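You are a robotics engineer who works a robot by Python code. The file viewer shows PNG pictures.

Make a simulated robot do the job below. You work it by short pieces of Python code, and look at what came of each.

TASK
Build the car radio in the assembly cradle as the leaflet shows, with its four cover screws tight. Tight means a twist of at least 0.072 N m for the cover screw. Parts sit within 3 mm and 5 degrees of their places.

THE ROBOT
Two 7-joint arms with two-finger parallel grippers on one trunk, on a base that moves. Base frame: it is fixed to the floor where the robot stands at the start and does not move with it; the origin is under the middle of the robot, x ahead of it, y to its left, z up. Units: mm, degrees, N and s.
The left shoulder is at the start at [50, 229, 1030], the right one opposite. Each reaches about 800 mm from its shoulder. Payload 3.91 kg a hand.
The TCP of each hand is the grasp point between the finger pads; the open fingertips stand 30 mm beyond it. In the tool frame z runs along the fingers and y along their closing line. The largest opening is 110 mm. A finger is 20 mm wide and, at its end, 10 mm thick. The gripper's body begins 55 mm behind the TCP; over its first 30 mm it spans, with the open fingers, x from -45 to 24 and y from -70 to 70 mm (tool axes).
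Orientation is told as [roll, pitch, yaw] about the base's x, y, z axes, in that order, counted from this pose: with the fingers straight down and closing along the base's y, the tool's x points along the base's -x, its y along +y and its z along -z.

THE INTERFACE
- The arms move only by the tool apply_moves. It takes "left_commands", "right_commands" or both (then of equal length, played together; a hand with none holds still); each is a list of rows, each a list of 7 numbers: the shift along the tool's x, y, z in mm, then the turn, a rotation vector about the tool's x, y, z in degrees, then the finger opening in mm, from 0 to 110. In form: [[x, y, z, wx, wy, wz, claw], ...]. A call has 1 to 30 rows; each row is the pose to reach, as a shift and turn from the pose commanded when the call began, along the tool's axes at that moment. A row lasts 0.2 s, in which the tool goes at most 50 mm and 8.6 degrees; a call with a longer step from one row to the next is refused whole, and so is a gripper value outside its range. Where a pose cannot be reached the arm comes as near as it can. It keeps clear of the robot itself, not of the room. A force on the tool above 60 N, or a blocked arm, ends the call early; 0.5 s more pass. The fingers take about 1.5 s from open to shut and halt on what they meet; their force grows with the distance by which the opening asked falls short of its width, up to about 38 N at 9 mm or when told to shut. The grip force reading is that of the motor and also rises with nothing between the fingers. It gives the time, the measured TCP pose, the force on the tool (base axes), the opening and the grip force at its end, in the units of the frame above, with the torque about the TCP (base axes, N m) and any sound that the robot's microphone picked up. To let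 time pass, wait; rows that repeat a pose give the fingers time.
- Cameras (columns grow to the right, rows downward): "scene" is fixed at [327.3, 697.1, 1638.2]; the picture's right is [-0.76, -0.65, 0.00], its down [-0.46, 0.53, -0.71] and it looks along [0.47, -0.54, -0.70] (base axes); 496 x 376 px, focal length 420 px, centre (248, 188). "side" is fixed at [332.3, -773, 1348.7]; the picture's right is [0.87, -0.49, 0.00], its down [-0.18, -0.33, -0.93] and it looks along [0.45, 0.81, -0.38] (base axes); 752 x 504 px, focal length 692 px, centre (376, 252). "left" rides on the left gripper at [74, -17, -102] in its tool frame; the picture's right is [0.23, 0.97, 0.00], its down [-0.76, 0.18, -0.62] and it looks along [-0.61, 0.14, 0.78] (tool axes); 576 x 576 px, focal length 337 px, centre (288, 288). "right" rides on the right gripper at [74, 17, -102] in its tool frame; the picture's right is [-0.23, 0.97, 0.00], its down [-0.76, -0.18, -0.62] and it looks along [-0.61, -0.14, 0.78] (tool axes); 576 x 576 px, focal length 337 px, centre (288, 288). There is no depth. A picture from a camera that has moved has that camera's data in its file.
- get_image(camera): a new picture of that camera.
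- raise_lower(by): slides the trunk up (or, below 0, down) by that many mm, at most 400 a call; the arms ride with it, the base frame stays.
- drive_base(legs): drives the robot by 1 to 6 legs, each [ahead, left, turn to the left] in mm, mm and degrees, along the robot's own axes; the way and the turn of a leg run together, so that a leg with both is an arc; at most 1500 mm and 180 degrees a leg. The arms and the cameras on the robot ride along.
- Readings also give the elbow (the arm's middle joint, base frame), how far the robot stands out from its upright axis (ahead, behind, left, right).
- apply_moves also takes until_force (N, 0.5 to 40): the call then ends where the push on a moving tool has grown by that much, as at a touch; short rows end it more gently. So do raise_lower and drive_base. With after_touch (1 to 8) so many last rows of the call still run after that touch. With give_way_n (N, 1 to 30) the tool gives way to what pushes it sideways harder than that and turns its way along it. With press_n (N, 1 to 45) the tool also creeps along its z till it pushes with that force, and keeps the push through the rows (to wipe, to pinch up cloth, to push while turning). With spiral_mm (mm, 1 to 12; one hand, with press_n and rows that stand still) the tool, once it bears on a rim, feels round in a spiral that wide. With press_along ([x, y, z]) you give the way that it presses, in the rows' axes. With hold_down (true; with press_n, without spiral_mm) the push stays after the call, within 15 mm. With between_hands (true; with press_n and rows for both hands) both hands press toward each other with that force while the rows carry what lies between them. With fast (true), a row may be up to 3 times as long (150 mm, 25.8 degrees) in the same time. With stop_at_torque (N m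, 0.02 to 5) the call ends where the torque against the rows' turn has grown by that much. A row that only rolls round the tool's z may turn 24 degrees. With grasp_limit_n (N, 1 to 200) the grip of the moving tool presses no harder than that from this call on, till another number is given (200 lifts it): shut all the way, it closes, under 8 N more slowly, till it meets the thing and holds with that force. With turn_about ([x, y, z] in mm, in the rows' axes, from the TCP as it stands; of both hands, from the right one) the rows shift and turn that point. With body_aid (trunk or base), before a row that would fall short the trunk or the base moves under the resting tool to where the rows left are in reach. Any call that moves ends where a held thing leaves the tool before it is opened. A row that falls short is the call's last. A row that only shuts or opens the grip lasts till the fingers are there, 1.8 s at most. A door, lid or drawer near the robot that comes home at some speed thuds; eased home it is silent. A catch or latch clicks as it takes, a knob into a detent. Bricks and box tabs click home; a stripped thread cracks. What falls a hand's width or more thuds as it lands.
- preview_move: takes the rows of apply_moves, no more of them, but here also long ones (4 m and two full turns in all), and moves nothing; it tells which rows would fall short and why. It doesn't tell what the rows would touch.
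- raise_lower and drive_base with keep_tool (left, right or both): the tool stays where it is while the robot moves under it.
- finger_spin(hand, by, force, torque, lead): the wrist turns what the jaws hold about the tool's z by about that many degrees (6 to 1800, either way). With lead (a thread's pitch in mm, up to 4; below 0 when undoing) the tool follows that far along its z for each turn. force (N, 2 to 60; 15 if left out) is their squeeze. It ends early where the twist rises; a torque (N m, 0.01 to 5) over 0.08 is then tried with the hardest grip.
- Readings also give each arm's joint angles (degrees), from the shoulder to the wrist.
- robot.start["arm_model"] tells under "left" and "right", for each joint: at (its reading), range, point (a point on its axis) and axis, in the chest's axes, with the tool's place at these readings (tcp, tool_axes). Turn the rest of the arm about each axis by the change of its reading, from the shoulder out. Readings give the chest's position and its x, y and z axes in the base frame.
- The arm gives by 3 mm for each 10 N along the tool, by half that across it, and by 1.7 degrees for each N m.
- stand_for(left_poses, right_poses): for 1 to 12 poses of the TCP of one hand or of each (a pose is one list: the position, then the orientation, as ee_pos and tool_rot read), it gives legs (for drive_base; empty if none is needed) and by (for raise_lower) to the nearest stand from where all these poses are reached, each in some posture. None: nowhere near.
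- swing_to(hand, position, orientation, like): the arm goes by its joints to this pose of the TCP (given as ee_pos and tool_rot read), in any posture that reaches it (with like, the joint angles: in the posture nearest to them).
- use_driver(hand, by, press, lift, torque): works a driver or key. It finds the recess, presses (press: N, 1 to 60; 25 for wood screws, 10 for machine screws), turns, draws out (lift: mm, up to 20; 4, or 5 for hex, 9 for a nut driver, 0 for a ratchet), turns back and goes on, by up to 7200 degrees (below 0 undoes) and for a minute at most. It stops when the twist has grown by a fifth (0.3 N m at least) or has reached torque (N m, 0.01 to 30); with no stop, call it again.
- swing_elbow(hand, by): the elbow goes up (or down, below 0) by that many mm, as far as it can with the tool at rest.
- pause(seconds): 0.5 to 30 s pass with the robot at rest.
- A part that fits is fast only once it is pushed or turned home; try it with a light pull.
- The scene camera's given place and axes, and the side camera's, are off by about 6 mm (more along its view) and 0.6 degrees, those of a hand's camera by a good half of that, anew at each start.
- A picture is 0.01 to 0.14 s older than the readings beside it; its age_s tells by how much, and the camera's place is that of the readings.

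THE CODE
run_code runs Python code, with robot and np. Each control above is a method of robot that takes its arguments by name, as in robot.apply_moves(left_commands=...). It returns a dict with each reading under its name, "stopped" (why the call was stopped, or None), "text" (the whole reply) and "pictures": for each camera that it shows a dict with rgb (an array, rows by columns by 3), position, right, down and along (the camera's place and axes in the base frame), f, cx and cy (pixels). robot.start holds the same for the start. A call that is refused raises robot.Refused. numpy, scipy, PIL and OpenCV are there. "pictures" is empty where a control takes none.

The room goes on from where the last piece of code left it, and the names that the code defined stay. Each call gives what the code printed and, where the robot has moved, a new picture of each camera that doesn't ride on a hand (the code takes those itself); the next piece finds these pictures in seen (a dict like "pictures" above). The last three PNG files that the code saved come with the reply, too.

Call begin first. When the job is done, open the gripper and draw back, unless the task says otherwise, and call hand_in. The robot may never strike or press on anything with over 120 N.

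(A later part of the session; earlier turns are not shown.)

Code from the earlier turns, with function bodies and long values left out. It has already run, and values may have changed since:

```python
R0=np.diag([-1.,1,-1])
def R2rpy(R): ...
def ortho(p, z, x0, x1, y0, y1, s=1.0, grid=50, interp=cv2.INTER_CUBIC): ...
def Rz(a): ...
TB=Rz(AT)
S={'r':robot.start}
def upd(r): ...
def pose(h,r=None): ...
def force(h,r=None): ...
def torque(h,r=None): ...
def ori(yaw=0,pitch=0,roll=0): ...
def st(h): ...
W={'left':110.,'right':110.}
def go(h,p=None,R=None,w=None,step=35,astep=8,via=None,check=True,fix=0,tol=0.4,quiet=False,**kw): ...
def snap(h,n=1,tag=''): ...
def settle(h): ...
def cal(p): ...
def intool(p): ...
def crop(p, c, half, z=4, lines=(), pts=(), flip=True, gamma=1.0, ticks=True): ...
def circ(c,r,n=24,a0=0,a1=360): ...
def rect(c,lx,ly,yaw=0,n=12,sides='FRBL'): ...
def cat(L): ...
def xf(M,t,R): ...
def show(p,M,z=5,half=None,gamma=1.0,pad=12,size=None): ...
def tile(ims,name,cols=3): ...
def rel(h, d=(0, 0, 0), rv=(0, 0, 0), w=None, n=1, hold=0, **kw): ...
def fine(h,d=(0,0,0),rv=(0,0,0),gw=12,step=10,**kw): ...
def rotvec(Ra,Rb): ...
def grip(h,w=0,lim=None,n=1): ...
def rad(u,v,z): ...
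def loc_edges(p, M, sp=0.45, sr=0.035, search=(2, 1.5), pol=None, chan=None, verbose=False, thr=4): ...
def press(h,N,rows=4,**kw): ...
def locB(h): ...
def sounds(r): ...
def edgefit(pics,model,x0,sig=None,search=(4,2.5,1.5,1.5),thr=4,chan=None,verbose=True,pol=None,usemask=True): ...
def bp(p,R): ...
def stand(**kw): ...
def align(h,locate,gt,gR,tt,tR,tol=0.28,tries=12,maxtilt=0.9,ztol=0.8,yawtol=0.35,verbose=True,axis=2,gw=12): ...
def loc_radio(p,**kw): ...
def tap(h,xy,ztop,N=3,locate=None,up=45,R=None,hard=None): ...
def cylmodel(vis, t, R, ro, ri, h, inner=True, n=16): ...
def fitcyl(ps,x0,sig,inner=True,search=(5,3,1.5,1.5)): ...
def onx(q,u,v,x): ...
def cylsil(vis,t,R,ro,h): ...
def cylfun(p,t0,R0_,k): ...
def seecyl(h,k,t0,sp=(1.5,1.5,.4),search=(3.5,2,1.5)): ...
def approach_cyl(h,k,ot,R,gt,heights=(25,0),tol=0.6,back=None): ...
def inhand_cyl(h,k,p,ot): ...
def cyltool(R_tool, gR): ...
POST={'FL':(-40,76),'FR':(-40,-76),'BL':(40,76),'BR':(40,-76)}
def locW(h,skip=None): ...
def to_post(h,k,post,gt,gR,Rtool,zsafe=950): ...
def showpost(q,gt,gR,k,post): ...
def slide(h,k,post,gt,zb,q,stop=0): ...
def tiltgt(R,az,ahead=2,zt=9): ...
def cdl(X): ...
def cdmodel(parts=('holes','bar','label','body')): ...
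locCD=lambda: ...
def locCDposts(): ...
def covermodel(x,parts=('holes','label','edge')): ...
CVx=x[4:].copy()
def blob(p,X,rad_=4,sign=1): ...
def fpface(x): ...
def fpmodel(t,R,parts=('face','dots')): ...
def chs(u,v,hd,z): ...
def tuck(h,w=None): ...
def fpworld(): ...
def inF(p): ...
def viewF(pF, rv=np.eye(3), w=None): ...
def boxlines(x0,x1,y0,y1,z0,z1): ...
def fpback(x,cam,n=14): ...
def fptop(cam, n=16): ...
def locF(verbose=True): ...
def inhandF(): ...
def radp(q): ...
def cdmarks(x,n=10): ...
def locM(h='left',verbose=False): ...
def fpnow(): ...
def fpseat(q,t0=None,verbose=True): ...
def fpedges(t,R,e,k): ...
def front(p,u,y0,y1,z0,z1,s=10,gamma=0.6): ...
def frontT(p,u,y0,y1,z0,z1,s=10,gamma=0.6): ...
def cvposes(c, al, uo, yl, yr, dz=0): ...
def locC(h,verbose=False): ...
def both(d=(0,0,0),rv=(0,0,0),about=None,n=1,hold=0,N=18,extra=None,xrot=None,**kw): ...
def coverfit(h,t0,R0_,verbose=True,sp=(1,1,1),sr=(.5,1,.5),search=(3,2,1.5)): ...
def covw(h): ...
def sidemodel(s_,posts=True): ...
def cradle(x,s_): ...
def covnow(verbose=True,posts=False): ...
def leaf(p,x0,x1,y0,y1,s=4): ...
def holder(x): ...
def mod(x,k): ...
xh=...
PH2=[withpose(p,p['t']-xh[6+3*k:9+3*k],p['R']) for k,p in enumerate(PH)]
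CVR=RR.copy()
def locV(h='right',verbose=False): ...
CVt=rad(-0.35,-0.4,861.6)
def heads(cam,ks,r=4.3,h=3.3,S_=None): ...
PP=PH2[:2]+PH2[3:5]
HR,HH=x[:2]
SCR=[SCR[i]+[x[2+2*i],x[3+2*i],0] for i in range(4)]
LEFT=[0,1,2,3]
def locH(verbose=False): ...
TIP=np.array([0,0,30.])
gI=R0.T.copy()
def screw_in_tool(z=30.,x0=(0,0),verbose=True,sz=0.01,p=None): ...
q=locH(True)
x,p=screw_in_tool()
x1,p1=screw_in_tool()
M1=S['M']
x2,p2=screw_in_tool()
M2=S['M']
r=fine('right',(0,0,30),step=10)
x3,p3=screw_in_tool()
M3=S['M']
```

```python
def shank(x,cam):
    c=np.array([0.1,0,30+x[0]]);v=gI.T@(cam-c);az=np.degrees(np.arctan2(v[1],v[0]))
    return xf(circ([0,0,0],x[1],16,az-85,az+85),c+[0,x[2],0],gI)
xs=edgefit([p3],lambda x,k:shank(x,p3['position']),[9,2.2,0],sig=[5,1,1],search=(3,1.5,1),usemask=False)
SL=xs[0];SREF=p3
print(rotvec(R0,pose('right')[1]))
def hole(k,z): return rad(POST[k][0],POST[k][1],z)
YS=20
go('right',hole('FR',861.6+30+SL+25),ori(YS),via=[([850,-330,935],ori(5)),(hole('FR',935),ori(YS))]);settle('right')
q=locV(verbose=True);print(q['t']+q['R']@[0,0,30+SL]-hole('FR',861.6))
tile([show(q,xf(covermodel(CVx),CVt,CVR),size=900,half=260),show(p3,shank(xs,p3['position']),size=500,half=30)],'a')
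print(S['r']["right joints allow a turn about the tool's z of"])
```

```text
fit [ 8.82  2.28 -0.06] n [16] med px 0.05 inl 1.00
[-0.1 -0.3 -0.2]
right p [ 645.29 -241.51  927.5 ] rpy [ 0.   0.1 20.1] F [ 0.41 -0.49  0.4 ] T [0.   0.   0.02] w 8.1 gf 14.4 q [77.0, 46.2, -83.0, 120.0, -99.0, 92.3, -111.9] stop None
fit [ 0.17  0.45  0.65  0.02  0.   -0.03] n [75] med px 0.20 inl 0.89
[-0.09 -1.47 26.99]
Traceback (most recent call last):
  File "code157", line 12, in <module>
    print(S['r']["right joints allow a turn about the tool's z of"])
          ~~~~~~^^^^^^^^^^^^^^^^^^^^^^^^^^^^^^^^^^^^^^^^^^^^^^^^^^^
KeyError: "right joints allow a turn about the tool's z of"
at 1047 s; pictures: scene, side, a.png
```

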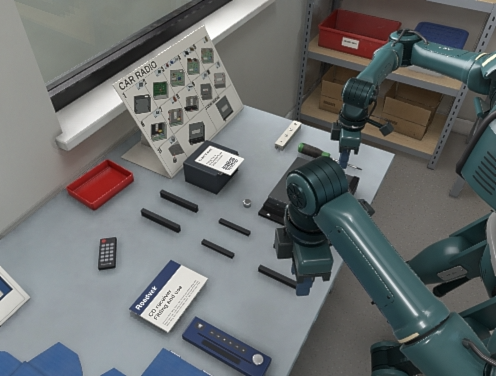

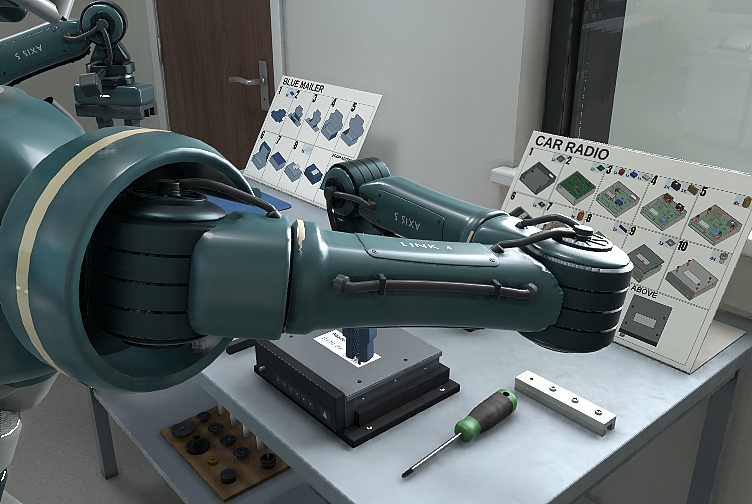

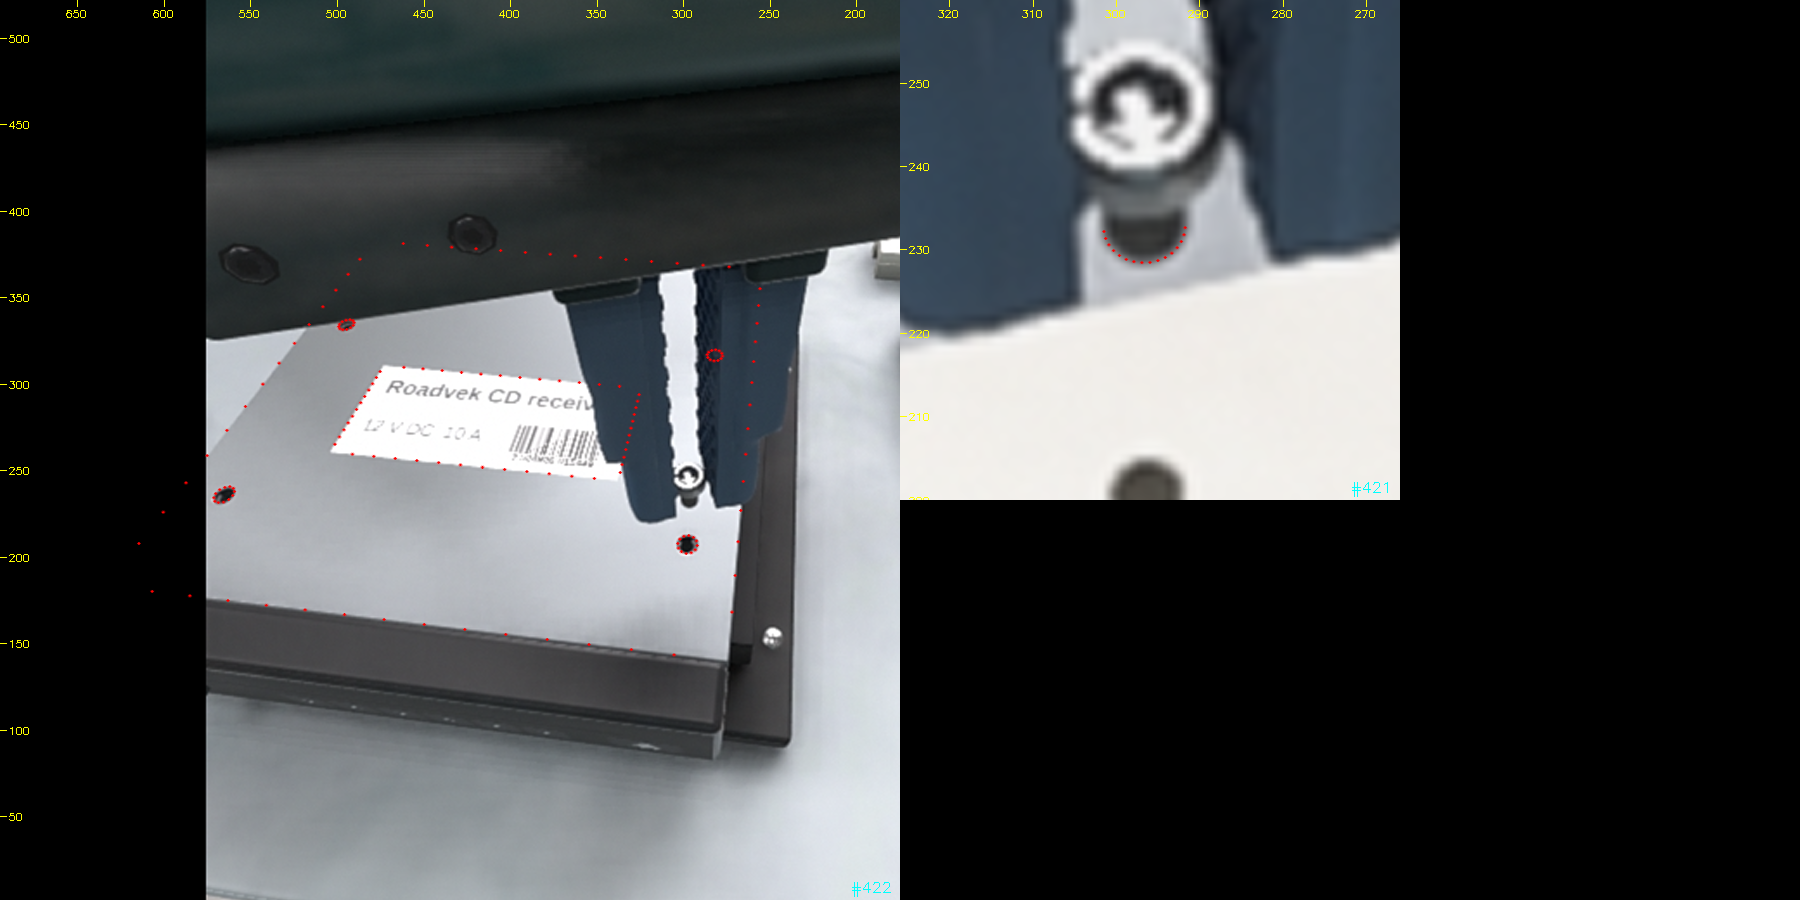

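```python
SL=8.9
def covM(skip):
    L=[circ([v[0],v[1],0],3.1,14) for k,v in POST.items() if k!=skip]
    L+=[rect([CVx[1],0,0.05],CVx[2],CVx[3],0,16),rect([(CVx[4]+CVx[5])/2,0,0],CVx[5]-CVx[4],CVx[6],0,14,sides='RBL')]
    return xf(cat(L),CVt,CVR)
def locK(k): return loc_edges(cal(snap('right')),covM(k),sp=0.55,search=(3,1.5,1.5))
def holeoff(q,k):
    c=CVt+CVR@[POST[k][0],POST[k][1],0]
    x=edgefit([q],lambda x,_:circ(c+[x[0],x[1],0],x[2],24),[0,0,3.1],sig=[1,1,.2],search=(2,1.2,1),verbose=False,usemask=False);return x
def shank_in_tool(p=None):
    p=p or intool(snap('right',2))
    def m(x,k):
        c=np.array([x[0],x[1],30+SL-.08]);v=gI.T@(p['position']-c);az=np.degrees(np.arctan2(v[1],v[0]))
        return xf(circ([0,0,0],2.28,16,az-85,az+85),c,gI)
    x=edgefit([p],m,[0.1,0],sig=[1,1],search=(2,1.2,1),usemask=False,verbose=False);print('shank end in tool',x,S['fit']['n'],round(S['fit']['med'],2));return np.array([x[0],x[1],30+SL])
def over(k,yaw,gt):
    Rt=Rz(yaw)
    q,e,rv=align('right',lambda:locK(k),gt,gI,hole(k,861.6+11),Rt,tol=0.6,maxtilt=0.4,yawtol=3)
    x=holeoff(q,k);print('hole offset',x,S['fit']['n']);S['o']=np.array([x[0],x[1],0])
    im=show(q,circ(CVt+CVR@[POST[k][0],POST[k][1],0]+S['o'],x[2],24),size=500,half=30)
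    q,e,rv=align('right',lambda:locK(k),gt,gI,hole(k,861.6+1.5)+S['o'],Rt,tol=0.25,maxtilt=0.5,yawtol=3)
    tile([im,show(q,circ(CVt+CVR@[POST[k][0],POST[k][1],0]+S['o'],x[2],24),size=500,half=30)],'a');return q
YS=55
go('right',None,ori(YS));settle('right');gt=shank_in_tool()
q=over('FR',YS,gt);st('right')
```

```text
right p [ 646.02 -239.41  925.5 ] rpy [ 0.1  0.  54.7] F [-0.31 -0.55  0.4 ] T [ 0.02 -0.01  0.  ] w 8.1 gf 14.4 q [78.9, 45.9, -85.5, 119.5, -98.3, 90.7, -146.3] stop None
shank end in tool [ 0.07 -0.03] 16 0.09
 align 3 e [-0.18 -0.02 -0.32] rv [-0.09 -0.16 -0.23] res 0.05 36 OK
hole offset [ 0.3  -0.03  2.94] 24
 align 3 e [-0.01 -0.03 -0.41] rv [-0.32  0.37 -0.22] res 0.14 32 OK
right p [ 645.04 -238.71  902.  ] rpy [-0.2 -0.4 55.2] F [0.18 0.88 0.1 ] T [ 0.04 -0.02  0.01] w 8.1 gf 14.4 q [76.4, 46.1, -87.2, 119.3, -102.0, 88.2, -146.9] stop None
at 1054 s; pictures: scene, side, a.png
```

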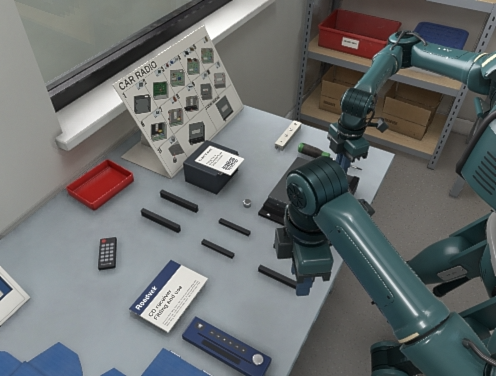

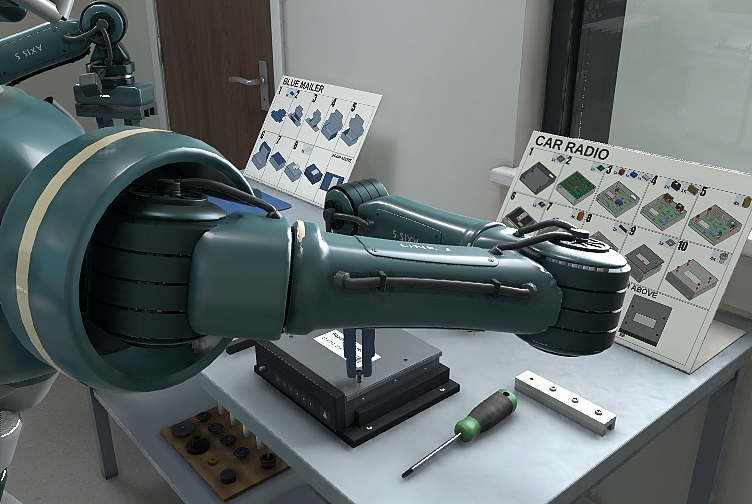

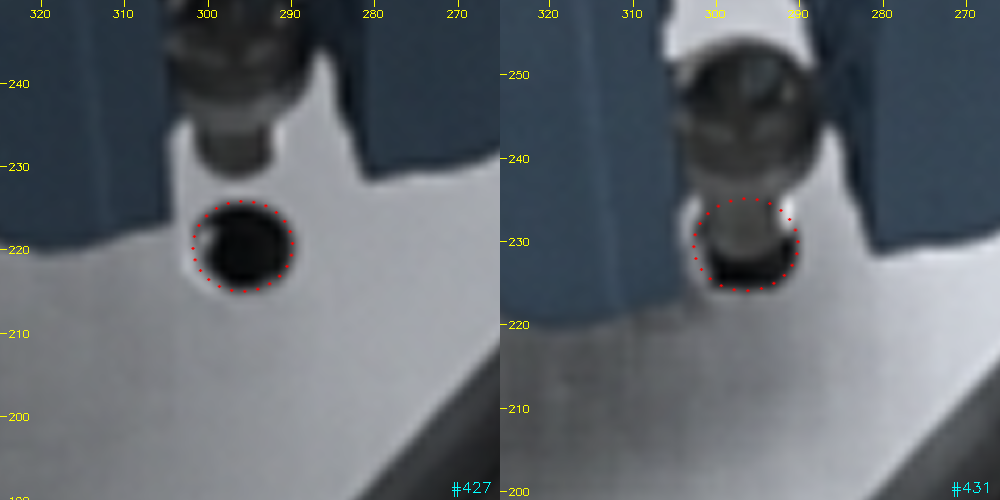

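```python
def endnow(k,gt):
    q=locK(k);e=q['t']+q['R']@gt-hole(k,861.6)-S['o'];print('end',e.round(2),'n',q['n'],'F',force('right').round(1),'T',torque('right').round(2));return q,e
r=fine('right',(0,0,-7),step=0.5,until_force=1.5);sounds(r);st('right');q,e=endnow('FR',gt)
tile([crop(q,(297,238),30,10)],'a')
```

```text
[]
right p [ 646.77 -238.75  895.8 ] rpy [-0.2 -0.3 55.2] F [0.8  0.45 0.5 ] T [ 0.01 -0.01  0.04] w 8.1 gf 14.7 q [75.7, 45.9, -87.7, 118.9, -102.8, 87.5, -147.0] stop None
end [ 0.41  0.11 -4.88] n 30 F [0.8 0.4 0.5] T [ 0.01 -0.01  0.04]
at 1057 s; pictures: scene, side, a.png
```

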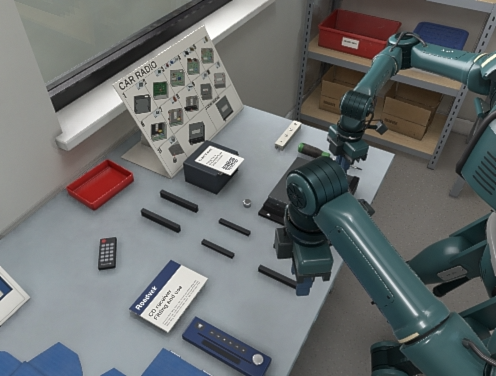

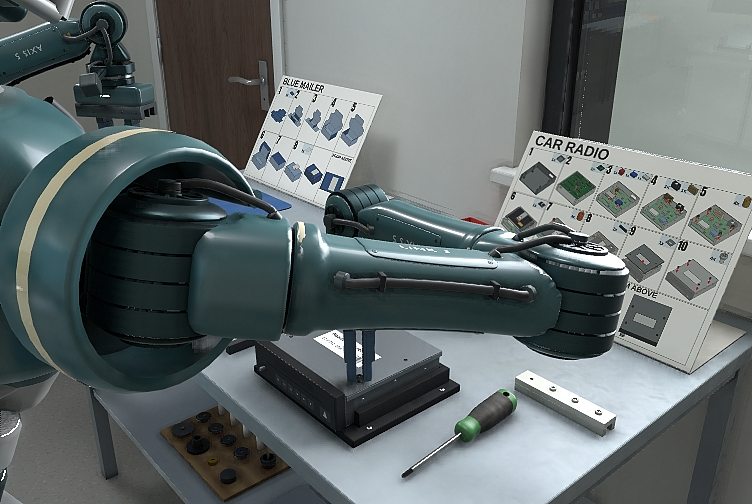

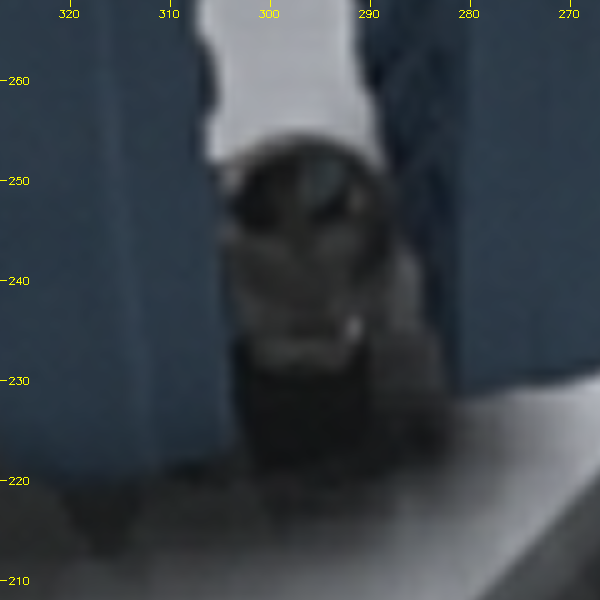

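```python
r=fine('right',(0,0,-3),step=0.3,until_force=1.5);sounds(r);st('right');q,e=endnow('FR',gt)
tile([crop(q,(297,238),30,10,gamma=.6)],'a')
```

```text
STOP stopped in row 3 (right hand): the force on the tool changed by as much as was asked; the commanded pose now lies on the row's line, as far along as the tool got
["stopped in row 3 (right hand): the force on the tool changed by as much as was asked; the commanded pose now lies on the row's line, as far along as the tool got"]
right p [ 645.59 -241.57  894.6 ] rpy [-0.2 -0.3 55.2] F [-0.39 -0.43  0.2 ] T [-0.01  0.01 -0.01] w 8.1 gf 14.6 q [75.6, 45.9, -87.7, 118.8, -103.0, 87.4, -147.1] stop stopped in row 3 (right hand): the force on the tool changed by as much as was asked; the commanded pose now lies on the row's line, as far along as the tool got
end [-0.58 -0.14 -5.46] n 31 F [-0.4 -0.4  0.2] T [-0.01  0.01 -0.01]
at 1058 s; pictures: scene, side, a.png
```

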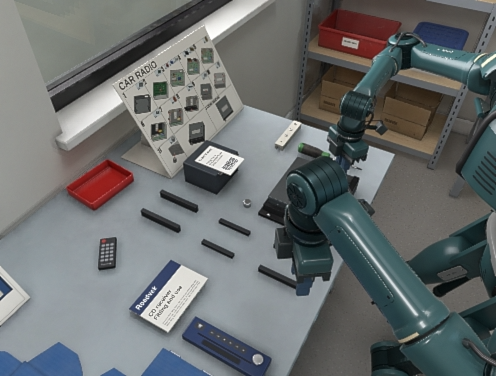

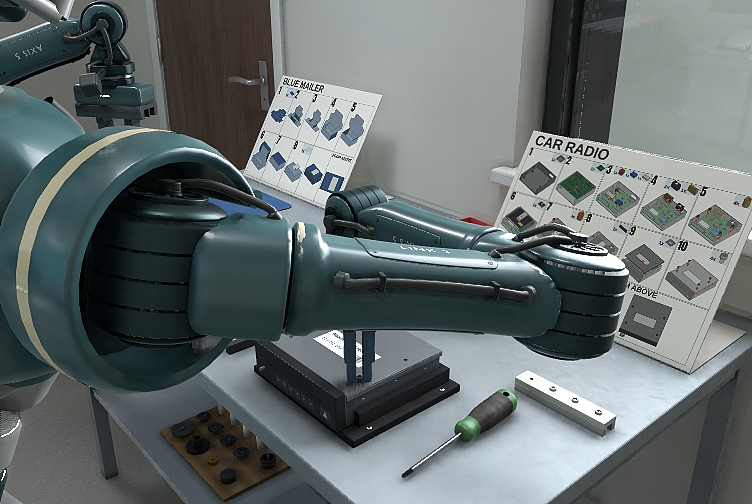

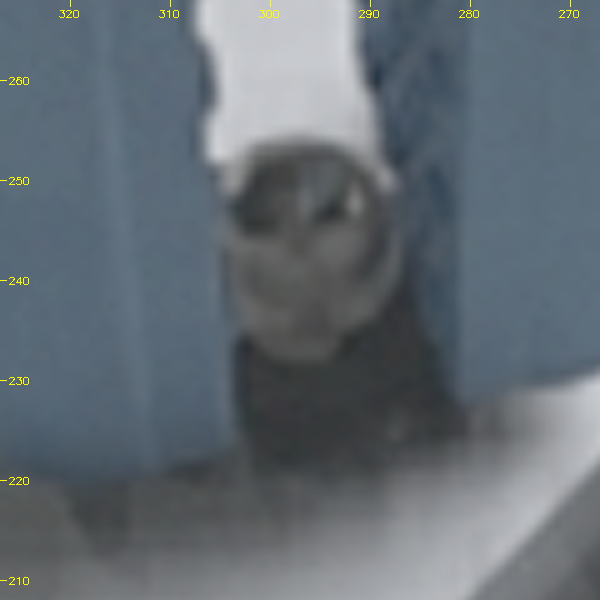

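```python
r=press('right',2.5,4);q,e=endnow('FR',gt)
def twist(deg,N=2.5,**kw):
    n=int(np.ceil(abs(deg)/20));rows=[[0,0,0,0,0,float(deg*i/n),W['right']] for i in range(1,n+1)]
    if N: kw['press_n']=N
    r=upd(robot.apply_moves(right_commands=rows,**kw));sounds(r);st('right');return r
r=twist(120);q,e=endnow('FR',gt);im1=crop(q,(297,238),25,10,gamma=.6)
r=twist(120);q,e=endnow('FR',gt);im2=crop(q,(297,238),25,10,gamma=.6)
tile([im1,im2],'a')
```

```text
right p [ 645.59 -241.57  894.6 ] rpy [-0.2 -0.3 55.2] F [-1.2  -0.88  2.7 ] T [-0.01  0.03  0.03] w 8.1 gf 14.7 q [75.5, 45.9, -87.7, 118.9, -103.1, 87.4, -147.0] stop None
[]
end [-0.54 -0.15 -5.49] n 31 F [-1.2 -0.9  2.7] T [-0.01  0.03  0.03]
[]
right p [ 643.98 -239.92  892.7 ] rpy [  0.3  -0.1 -65. ] F [ 0.84 -2.41  0.2 ] T [-0.05 -0.02  0.04] w 8.1 gf 14.9 q [67.3, 45.1, -78.2, 118.9, -106.6, 93.5, -28.2] stop None
end [-0.37 -0.15 -5.93] n 61 F [ 0.8 -2.4  0.2] T [-0.05 -0.02  0.04]
[]
right p [ 643.65 -239.55  892.4 ] rpy [ -0.2   0.  175.1] F [-2.26 -1.58 -0.2 ] T [-0.02  0.05  0.  ] w 8.3 gf 14.5 q [57.3, 42.9, -66.6, 118.7, -110.8, 100.6, 89.0] stop None
end [-0.23 -0.1  -6.56] n 93 F [-2.3 -1.6 -0.2] T [-0.02  0.05  0.  ]
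at 1062 s; pictures: scene, side, a.png
```

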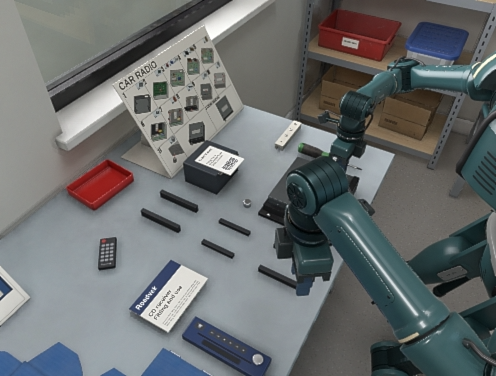

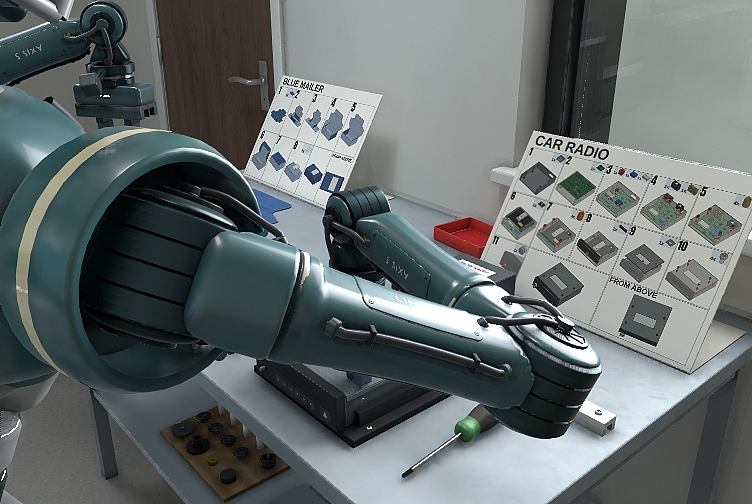

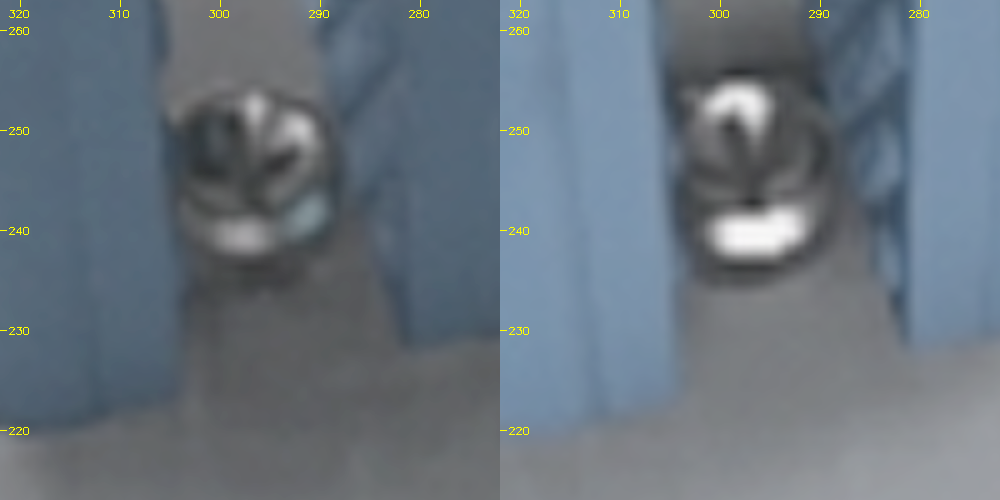

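```python
print(TB.T@S['r']['right_elbow'])
r=fine('right',(0,0,1.2),step=0.3,until_force=2.5);settle('right');st('right');q,e=endnow('FR',gt)
tile([crop(q,(297,238),25,10,gamma=.6)],'a')
```

```text
[ 598.3  -533.79 1033.6 ]
STOP stopped in row 5 (right hand): the force on the tool changed by as much as was asked; the commanded pose now lies on the row's line, as far along as the tool got
right p [ 643.65 -239.55  892.3 ] rpy [ -0.1  -0.2 175.2] F [-0.59 -0.39 -0.3 ] T [-0.   -0.02  0.  ] w 8.3 gf 15.2 q [57.3, 42.8, -66.6, 118.7, -110.7, 100.7, 88.8] stop None
end [-0.21 -0.16 -6.58] n 93 F [-0.6 -0.4 -0.3] T [-0.   -0.02  0.  ]
at 1064 s; pictures: scene, side, a.png
```

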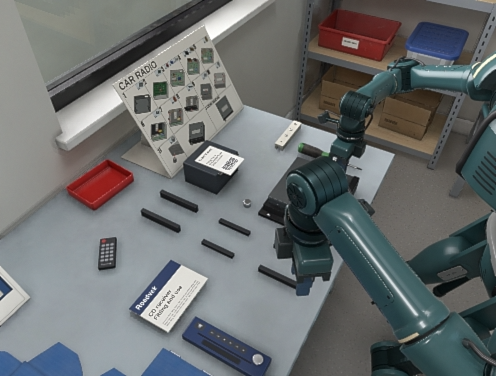

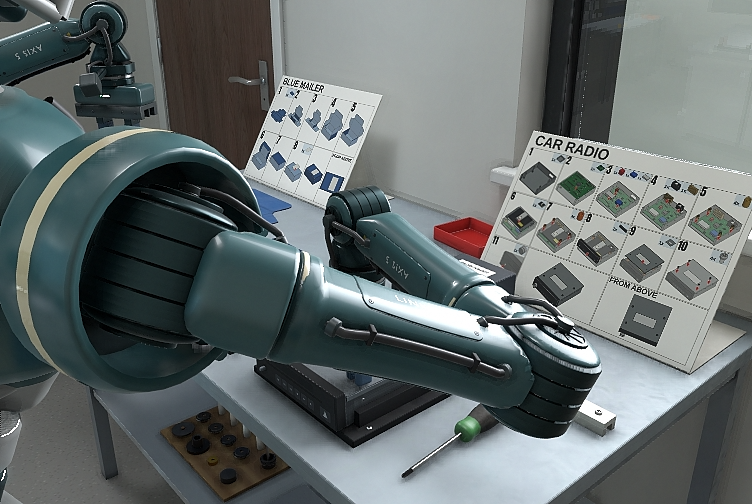

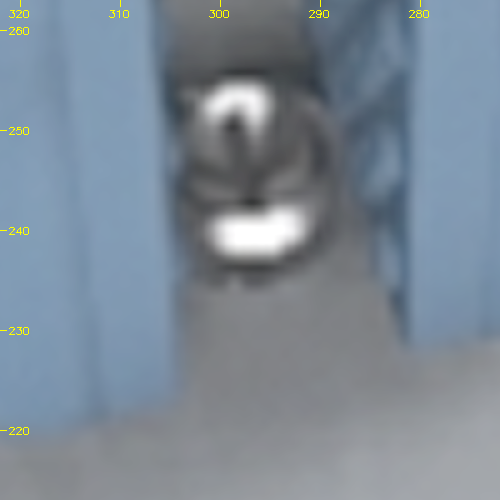

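```python
r=upd(robot.finger_spin(hand='right',by=720,force=15,lead=0.75));W['right']=S['r']['right_width'];print(r['text']);st('right')
q,e=endnow('FR',gt)
x,p=screw_in_tool(sz=2,z=30)
tile([show(p,S['M'],size=600,half=30,gamma=.6)],'a')
```

```text
clock: 1106.1
left_ee_pos: [506.2, 349.7, 1079.6]
left_tool_rot: [0.0, 0.2, 47.0]
left_ft_force: [-0.9, -0.2, -0.9]
left_mean force: [-0.01, -0.03, 0.06]
left_wrist_torque: [0.0, -0.01, 0.01]
left_width: 30.2
left_gripper_force: 0.1
left_joint angles: [92.4, 64.4, -72.4, 103.7, -83.9, 109.0, -119.1]
left_elbow: [226.3, 400.0, 1169.3]
right_ee_pos: [680.5, -108.2, 890.8]
right_tool_rot: [-0.8, 0.2, -173.7]
right_ft_force: [0.0, 0.3, -0.3]
right_mean force: [-0.53, -0.02, 0.22]
right_wrist_torque: [-0.01, -0.02, -0.01]
right_width: 16.3
right_gripper_force: 0.1
right_joint angles: [52.8, 41.9, -61.8, 119.0, -113.4, 102.8, 87.7]
right_elbow: [683.4, -407.1, 1016.7]
trunk travel left (down, up): [-377.0, 126.0]
robot x, y, heading: [272.7, -138.1, 26.6]
stands out: [477.0, 295.0, 567.0, 492.0]
chest position: [270.4, -136.6, 1157.5]
chest axes: [[0.8945, 0.4471, 0.0], [-0.4471, 0.8945, 0.0], [0.0, 0.0, 1.0]]
fingers rolled: 720.0
strokes: 5
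right p [ 645.69 -240.57  890.8 ] rpy [ -0.8   0.2 174.9] F [ 0.06  0.29 -0.3 ] T [-0.01 -0.02 -0.01] w 16.3 gf 0.1 q [52.8, 41.9, -61.8, 119.0, -113.4, 102.8, 87.7] stop None
end [ 0.07 -0.03 -8.79] n 92 F [ 0.1  0.3 -0.3] T [-0.01 -0.02 -0.01]
fit [-0.76 -0.19 30.31] n [37] med px 0.13 inl 0.86
at 1106 s; pictures: scene, side, a.png
```

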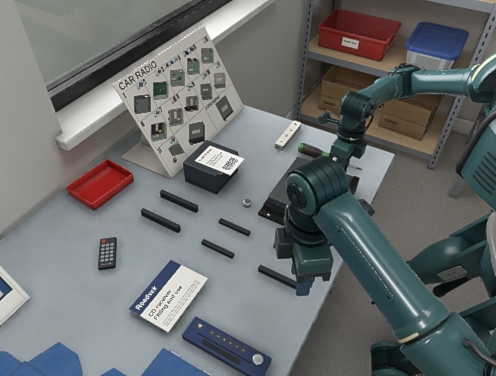

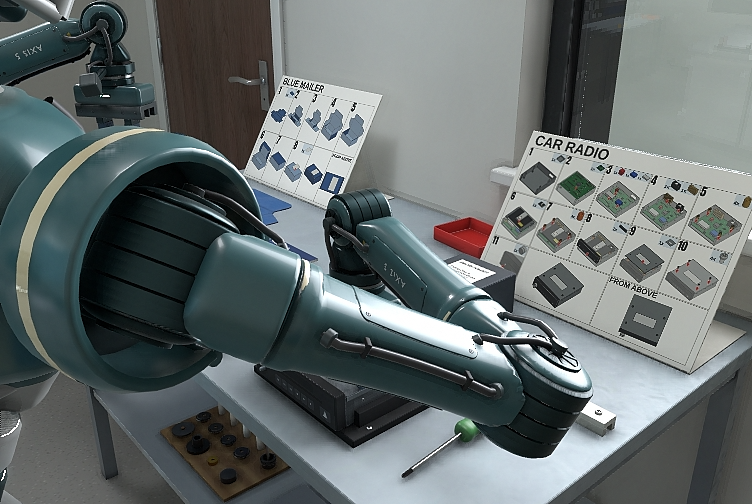

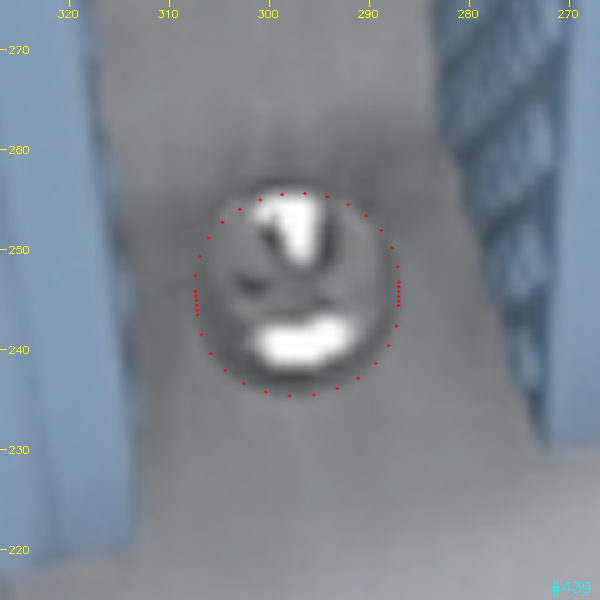

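```python
upd(robot.swing_elbow(hand='right',by=70));st('right')
def tipnow(k):
    q=locK(k);e=q['t']+q['R']@TIP-hole(k,861.6);print('tip',e.round(2),'tilt',rotvec(Rz(R2rpy(q['R'])[2])@R0,q['R']).round(2),'n',q['n'],'F',force('right').round(1),'T',torque('right').round(3));return q,e
q,e=tipnow('FR')
q,e,rv=align('right',lambda:locK('FR'),TIP,gI,hole('FR',861.6+0.7),Rz(R2rpy(q['R'])[2]),tol=0.35,maxtilt=0.5,ztol=0.35,yawtol=3)
q,e=tipnow('FR');x,p=screw_in_tool(sz=2,z=30)
tile([show(p,S['M'],size=600,half=30,gamma=.6)],'a')
```

```text
right p [ 646.67 -239.24  891.5 ] rpy [ -0.8   0.2 174.9] F [-0.02 -0.61  0.2 ] T [0.   0.   0.02] w 16.3 gf 0.1 q [71.8, 46.1, -84.5, 119.0, -104.9, 88.6, 92.7] stop None
tip [-0.21 -0.17  0.36] tilt [ 0.78 -0.28  0.  ] n 92 F [-0.  -0.6  0.2] T [0.   0.   0.02]
 align 1 e [ 0.09 -0.09 -0.31] rv [-0.14  0.13  0.01] res 0.15 93 OK
tip [-0.09  0.09  1.01] tilt [ 0.13 -0.13  0.  ] n 92 F [ 0.9  0.2 -0.5] T [0.02 0.03 0.  ]
fit [-0.19  0.31 30.97] n [31] med px 0.21 inl 0.81
at 1108 s; pictures: scene, side, a.png
```

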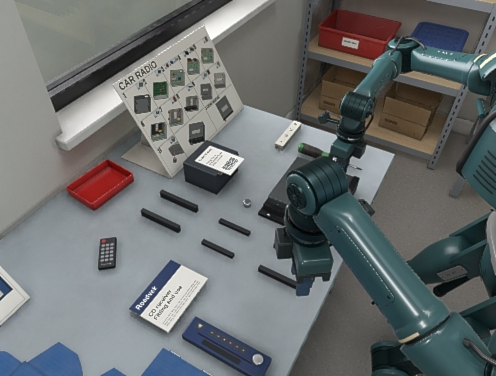

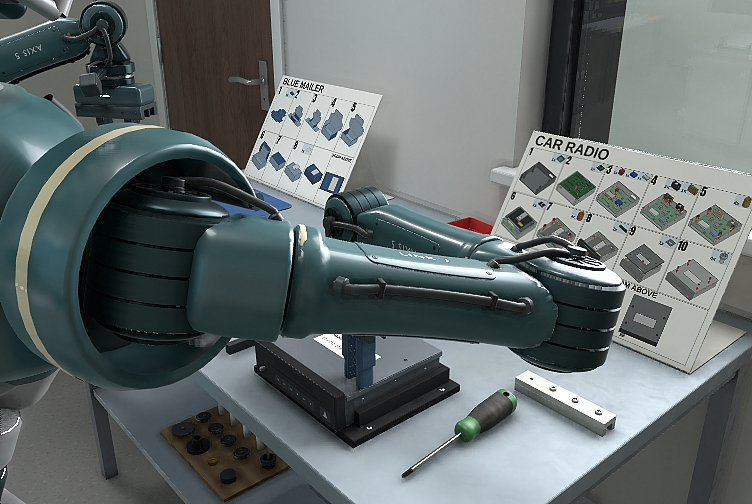

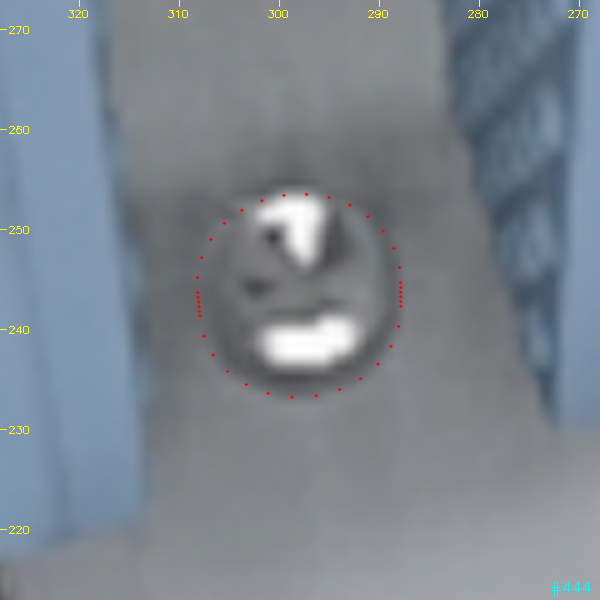

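```python
def spin(by,torque_=0.12,lead=0.1,f=15):
    r=upd(robot.finger_spin(hand='right',by=by,force=f,lead=lead,torque=torque_));W['right']=S['r']['right_width'];sounds(r);st('right');return r
r=spin(720)
q,e=tipnow('FR');x,p=screw_in_tool(sz=2,z=30)
tile([show(p,S['M'],size=600,half=30,gamma=.6)],'a')
```

```text
['fingers rolled: 516.0', 'strokes: 6', 'stopped: it turns too hard, or the strokes slip, at about 0.10 N m']
right p [ 644.92 -240.82  891.6 ] rpy [ -0.2  -0.4 158.1] F [-0.27  0.16 -0.5 ] T [-0.03 -0.    0.01] w 15.4 gf 0.1 q [51.9, 41.2, -60.9, 118.5, -113.8, 104.0, 104.0] stop it turns too hard, or the strokes slip, at about 0.10 N m
tip [-0.09 -0.29  0.51] tilt [ 0.32  0.25 -0.  ] n 104 F [-0.3  0.2 -0.5] T [-0.03 -0.    0.01]
fit [ 0.01  0.01 30.78] n [37] med px 0.11 inl 0.84
at 1159 s; pictures: scene, side, a.png
```

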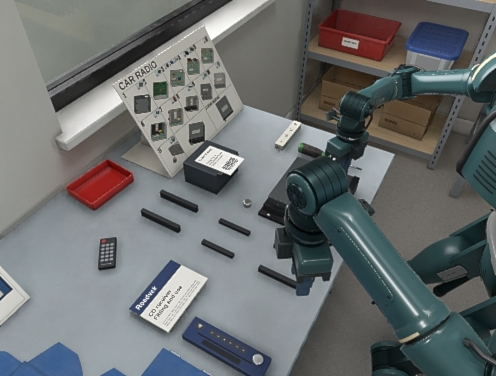

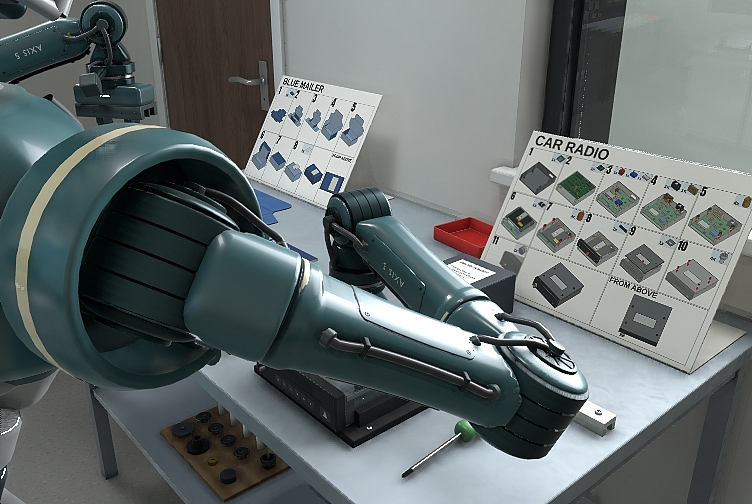

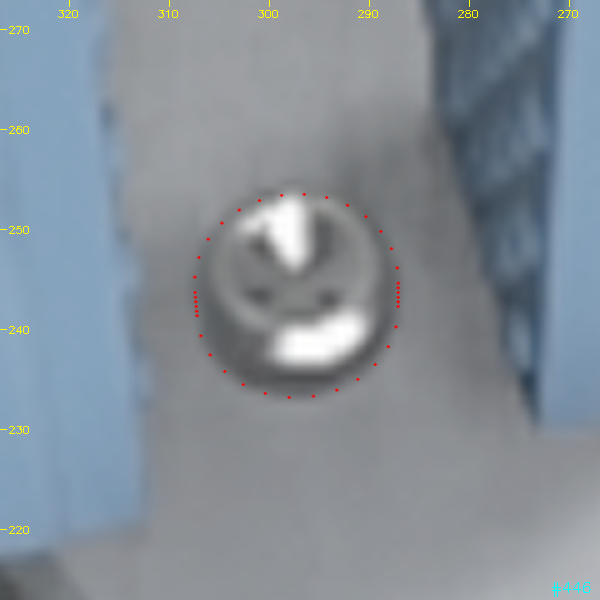

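```python
upd(robot.swing_elbow(hand='right',by=70))
q,e=tipnow('FR')
def tq(n=8):
    T=[];F=[]
    for i in range(n): settle('right');T.append(torque('right'));F.append(force('right'))
    return np.mean(T,0),np.mean(F,0),np.std(T,0)[2]
T0,F0,sd_=tq();print('open',T0.round(3),F0.round(2),sd_)
grip('right',0,200,2)
ims=[crop(intool(snap('right')),(297,243),16,9,gamma=.7)]
T,F,_=tq();print('shut',T.round(3),F.round(2))
for i in range(6):
    r=rel('right',rv=pose('right')[1][:,2]*5,n=2,hold=1);T,F,_=tq(6);print(i,round(R2rpy(pose('right')[1])[2],1),T.round(3),F.round(2),S['r']['right_width'],S['r']['right_gripper_force'],[l for l in r['text'].split('\n') if 'heard' in l])
    ims.append(crop(intool(snap('right')),(297,243),16,9,gamma=.7))
    if T[2]-T0[2]>0.13: break
tile(ims,'a',4)
```

```text
tip [-0.34 -0.32  0.08] tilt [ 0.27  0.19 -0.  ] n 104 F [ 0.2  0.9 -0.3] T [0.02 0.02 0.  ]
open [0.02 0.01 0.  ] [-0.13  0.1  -0.09] 0.023946555075835027
right p [ 645.49 -240.02  891.9 ] rpy [ -0.2  -0.4 158.2] F [-0.43 -0.63 -0.1 ] T [-0.02  0.02  0.06] w 7.3 gf 38.2 q [71.4, 45.7, -84.1, 118.4, -104.7, 89.2, 109.0] stop None
shut [-0.01 -0.01  0.02] [-0.34  0.04 -0.08]
0 153.2 [0.03 0.05 0.04] [-2.95  0.37  0.15] 7.3 38.1 []
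1 148.2 [-0.02  0.02  0.03] [-0.31 -0.28  0.05] 7.4 37.9 []
2 143.3 [-0.02  0.    0.04] [ 0.19 -0.51  2.5 ] 7.4 38.1 []
3 138.0 [-0.02 -0.    0.04] [0.13 0.14 0.08] 7.4 37.9 []
4 133.1 [-0.03 -0.06  0.03] [ 2.63 -0.45 -0.25] 7.4 37.9 []
5 128.2 [-0.03  0.01  0.05] [0.77 0.2  2.62] 7.2 38.1 []
at 1192 s; pictures: scene, side, a.png
```

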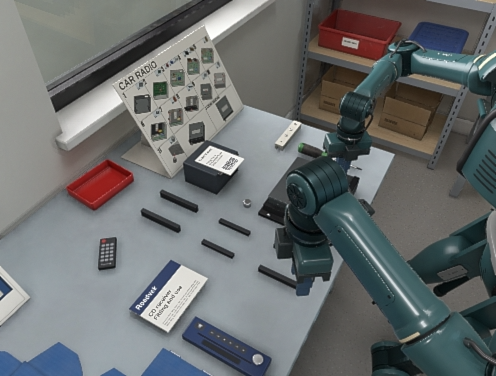

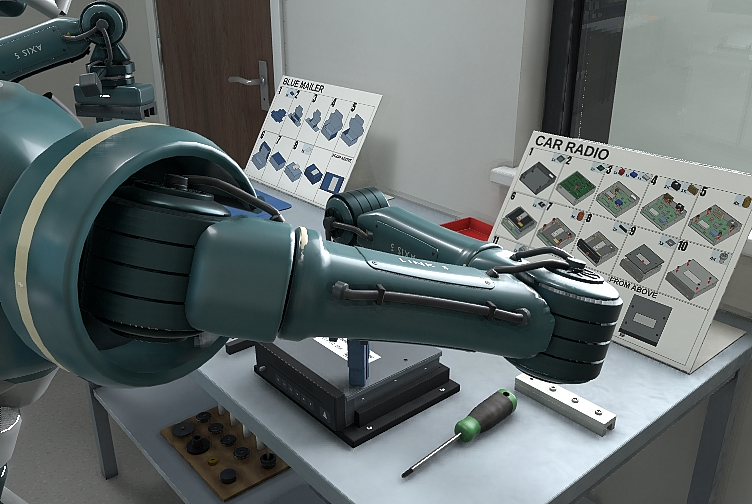

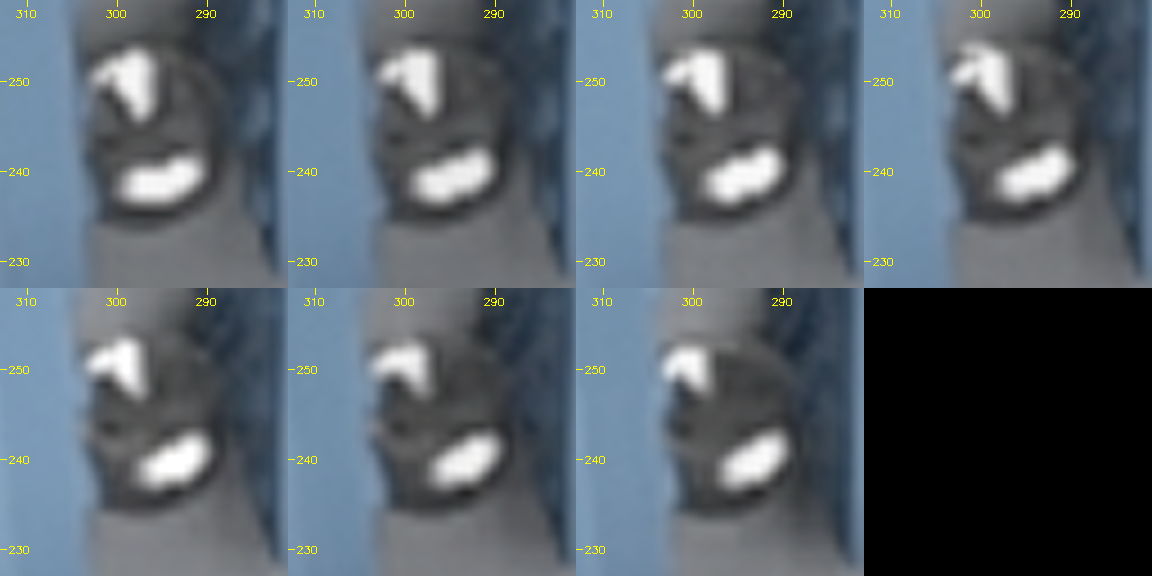

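```python
def roll(deg,step=20,**kw):
    n=int(np.ceil(abs(deg)/step));rows=[[0,0,0,0,0,float(deg*i/n),W['right']] for i in range(1,n+1)]
    r=upd(robot.apply_moves(right_commands=rows,**kw));return r
grip('right',20)
fine('right',(0,0,6))
roll(-230);st('right')
def recentre(k,dz=0.6,tol=0.35):
    q=locK(k);q,e,rv=align('right',lambda:locK(k),TIP,gI,hole(k,861.6+dz),Rz(R2rpy(q['R'])[2]),tol=tol,maxtilt=0.5,ztol=0.4,yawtol=3);return q
q=recentre('FR',5,0.6);q=recentre('FR');q,e=tipnow('FR')
def headim(k,q=None,z=864.5):
    q=q or loc_edges(cal(snap('right',3)),covM(k),sp=0.55,search=(3,1.5,1.5));c=hole(k,z)
    im=ortho(q,z,c[0]-6,c[0]+6,c[1]-6,c[1]+6,30,0);return (255*(im/255.)**.7).astype(np.uint8)
ims=[headim('FR')]
grip('right',0,200,2)
for i in range(6):
    r=roll(15,step=5);T1=torque('right');T,F,_=tq(4);print(i,round(R2rpy(pose('right')[1])[2],1),T1[2].round(3),T.round(3),F.round(2),S['r']['right_width'],[l for l in r['text'].split('\n') if 'heard' in l])
    ims.append(headim('FR'))
    if T[2]>0.12: break
tile(ims,'a',4)
```

```text
right p [ 643.63 -239.65  890.8 ] rpy [ -0.   -0.1 128.2] F [-0.67 -0.78 -0.3 ] T [-0.02 -0.01  0.02] w 19.9 gf 0.1 q [68.9, 45.4, -81.5, 118.6, -106.0, 91.1, 138.9] stop None
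right p [ 645.71 -239.96  898.1 ] rpy [ 0.4  0.2 -1.8] F [-0.81 -1.47 -0.2 ] T [ 0.02  0.01 -0.02] w 19.9 gf 0.0 q [81.2, 45.9, -94.3, 118.6, -100.4, 83.2, -89.4] stop None
 align 1 e [ 0.29 -0.   -0.35] rv [0.02 0.14 0.17] res 0.13 43 OK
 align 7 e [ 0.18  0.24 -0.3 ] rv [-0.04  0.09 -0.05] res 0.12 33 OK
tip [-0.27 -0.22  1.  ] tilt [ 0.04 -0.09  0.  ] n 33 F [ 0.   0.5 -0.2] T [-0.01 -0.02  0.01]
right p [ 646.65 -239.85  892.4 ] rpy [-0.  -0.1 -2. ] F [-0.22 -1.08  0.5 ] T [-0.01 -0.01 -0.01] w 7.3 gf 38.0 q [80.8, 45.5, -94.7, 118.5, -101.2, 83.2, -89.0] stop None
0 -16.9 0.05 [-0.03 -0.01  0.  ] [ 0.45 -0.78 -0.33] 7.8 []
1 -32.3 0.0 [ 0.01 -0.   -0.03] [-0.45  0.29  0.02] 7.2 []
2 -47.1 0.05 [-0.02  0.03  0.04] [-0.26 -0.38  2.78] 7.4 []
3 -62.3 -0.04 [-0.07 -0.03 -0.01] [ 1.08 -2.21  0.33] 7.0 []
4 -76.8 0.02 [-0.    0.01  0.  ] [-0.76 -0.23 -2.45] 7.1 []
5 -91.9 0.04 [0.04 0.04 0.03] [-1.38  1.86  0.3 ] 7.4 []
at 1220 s; pictures: scene, side, a.png
```

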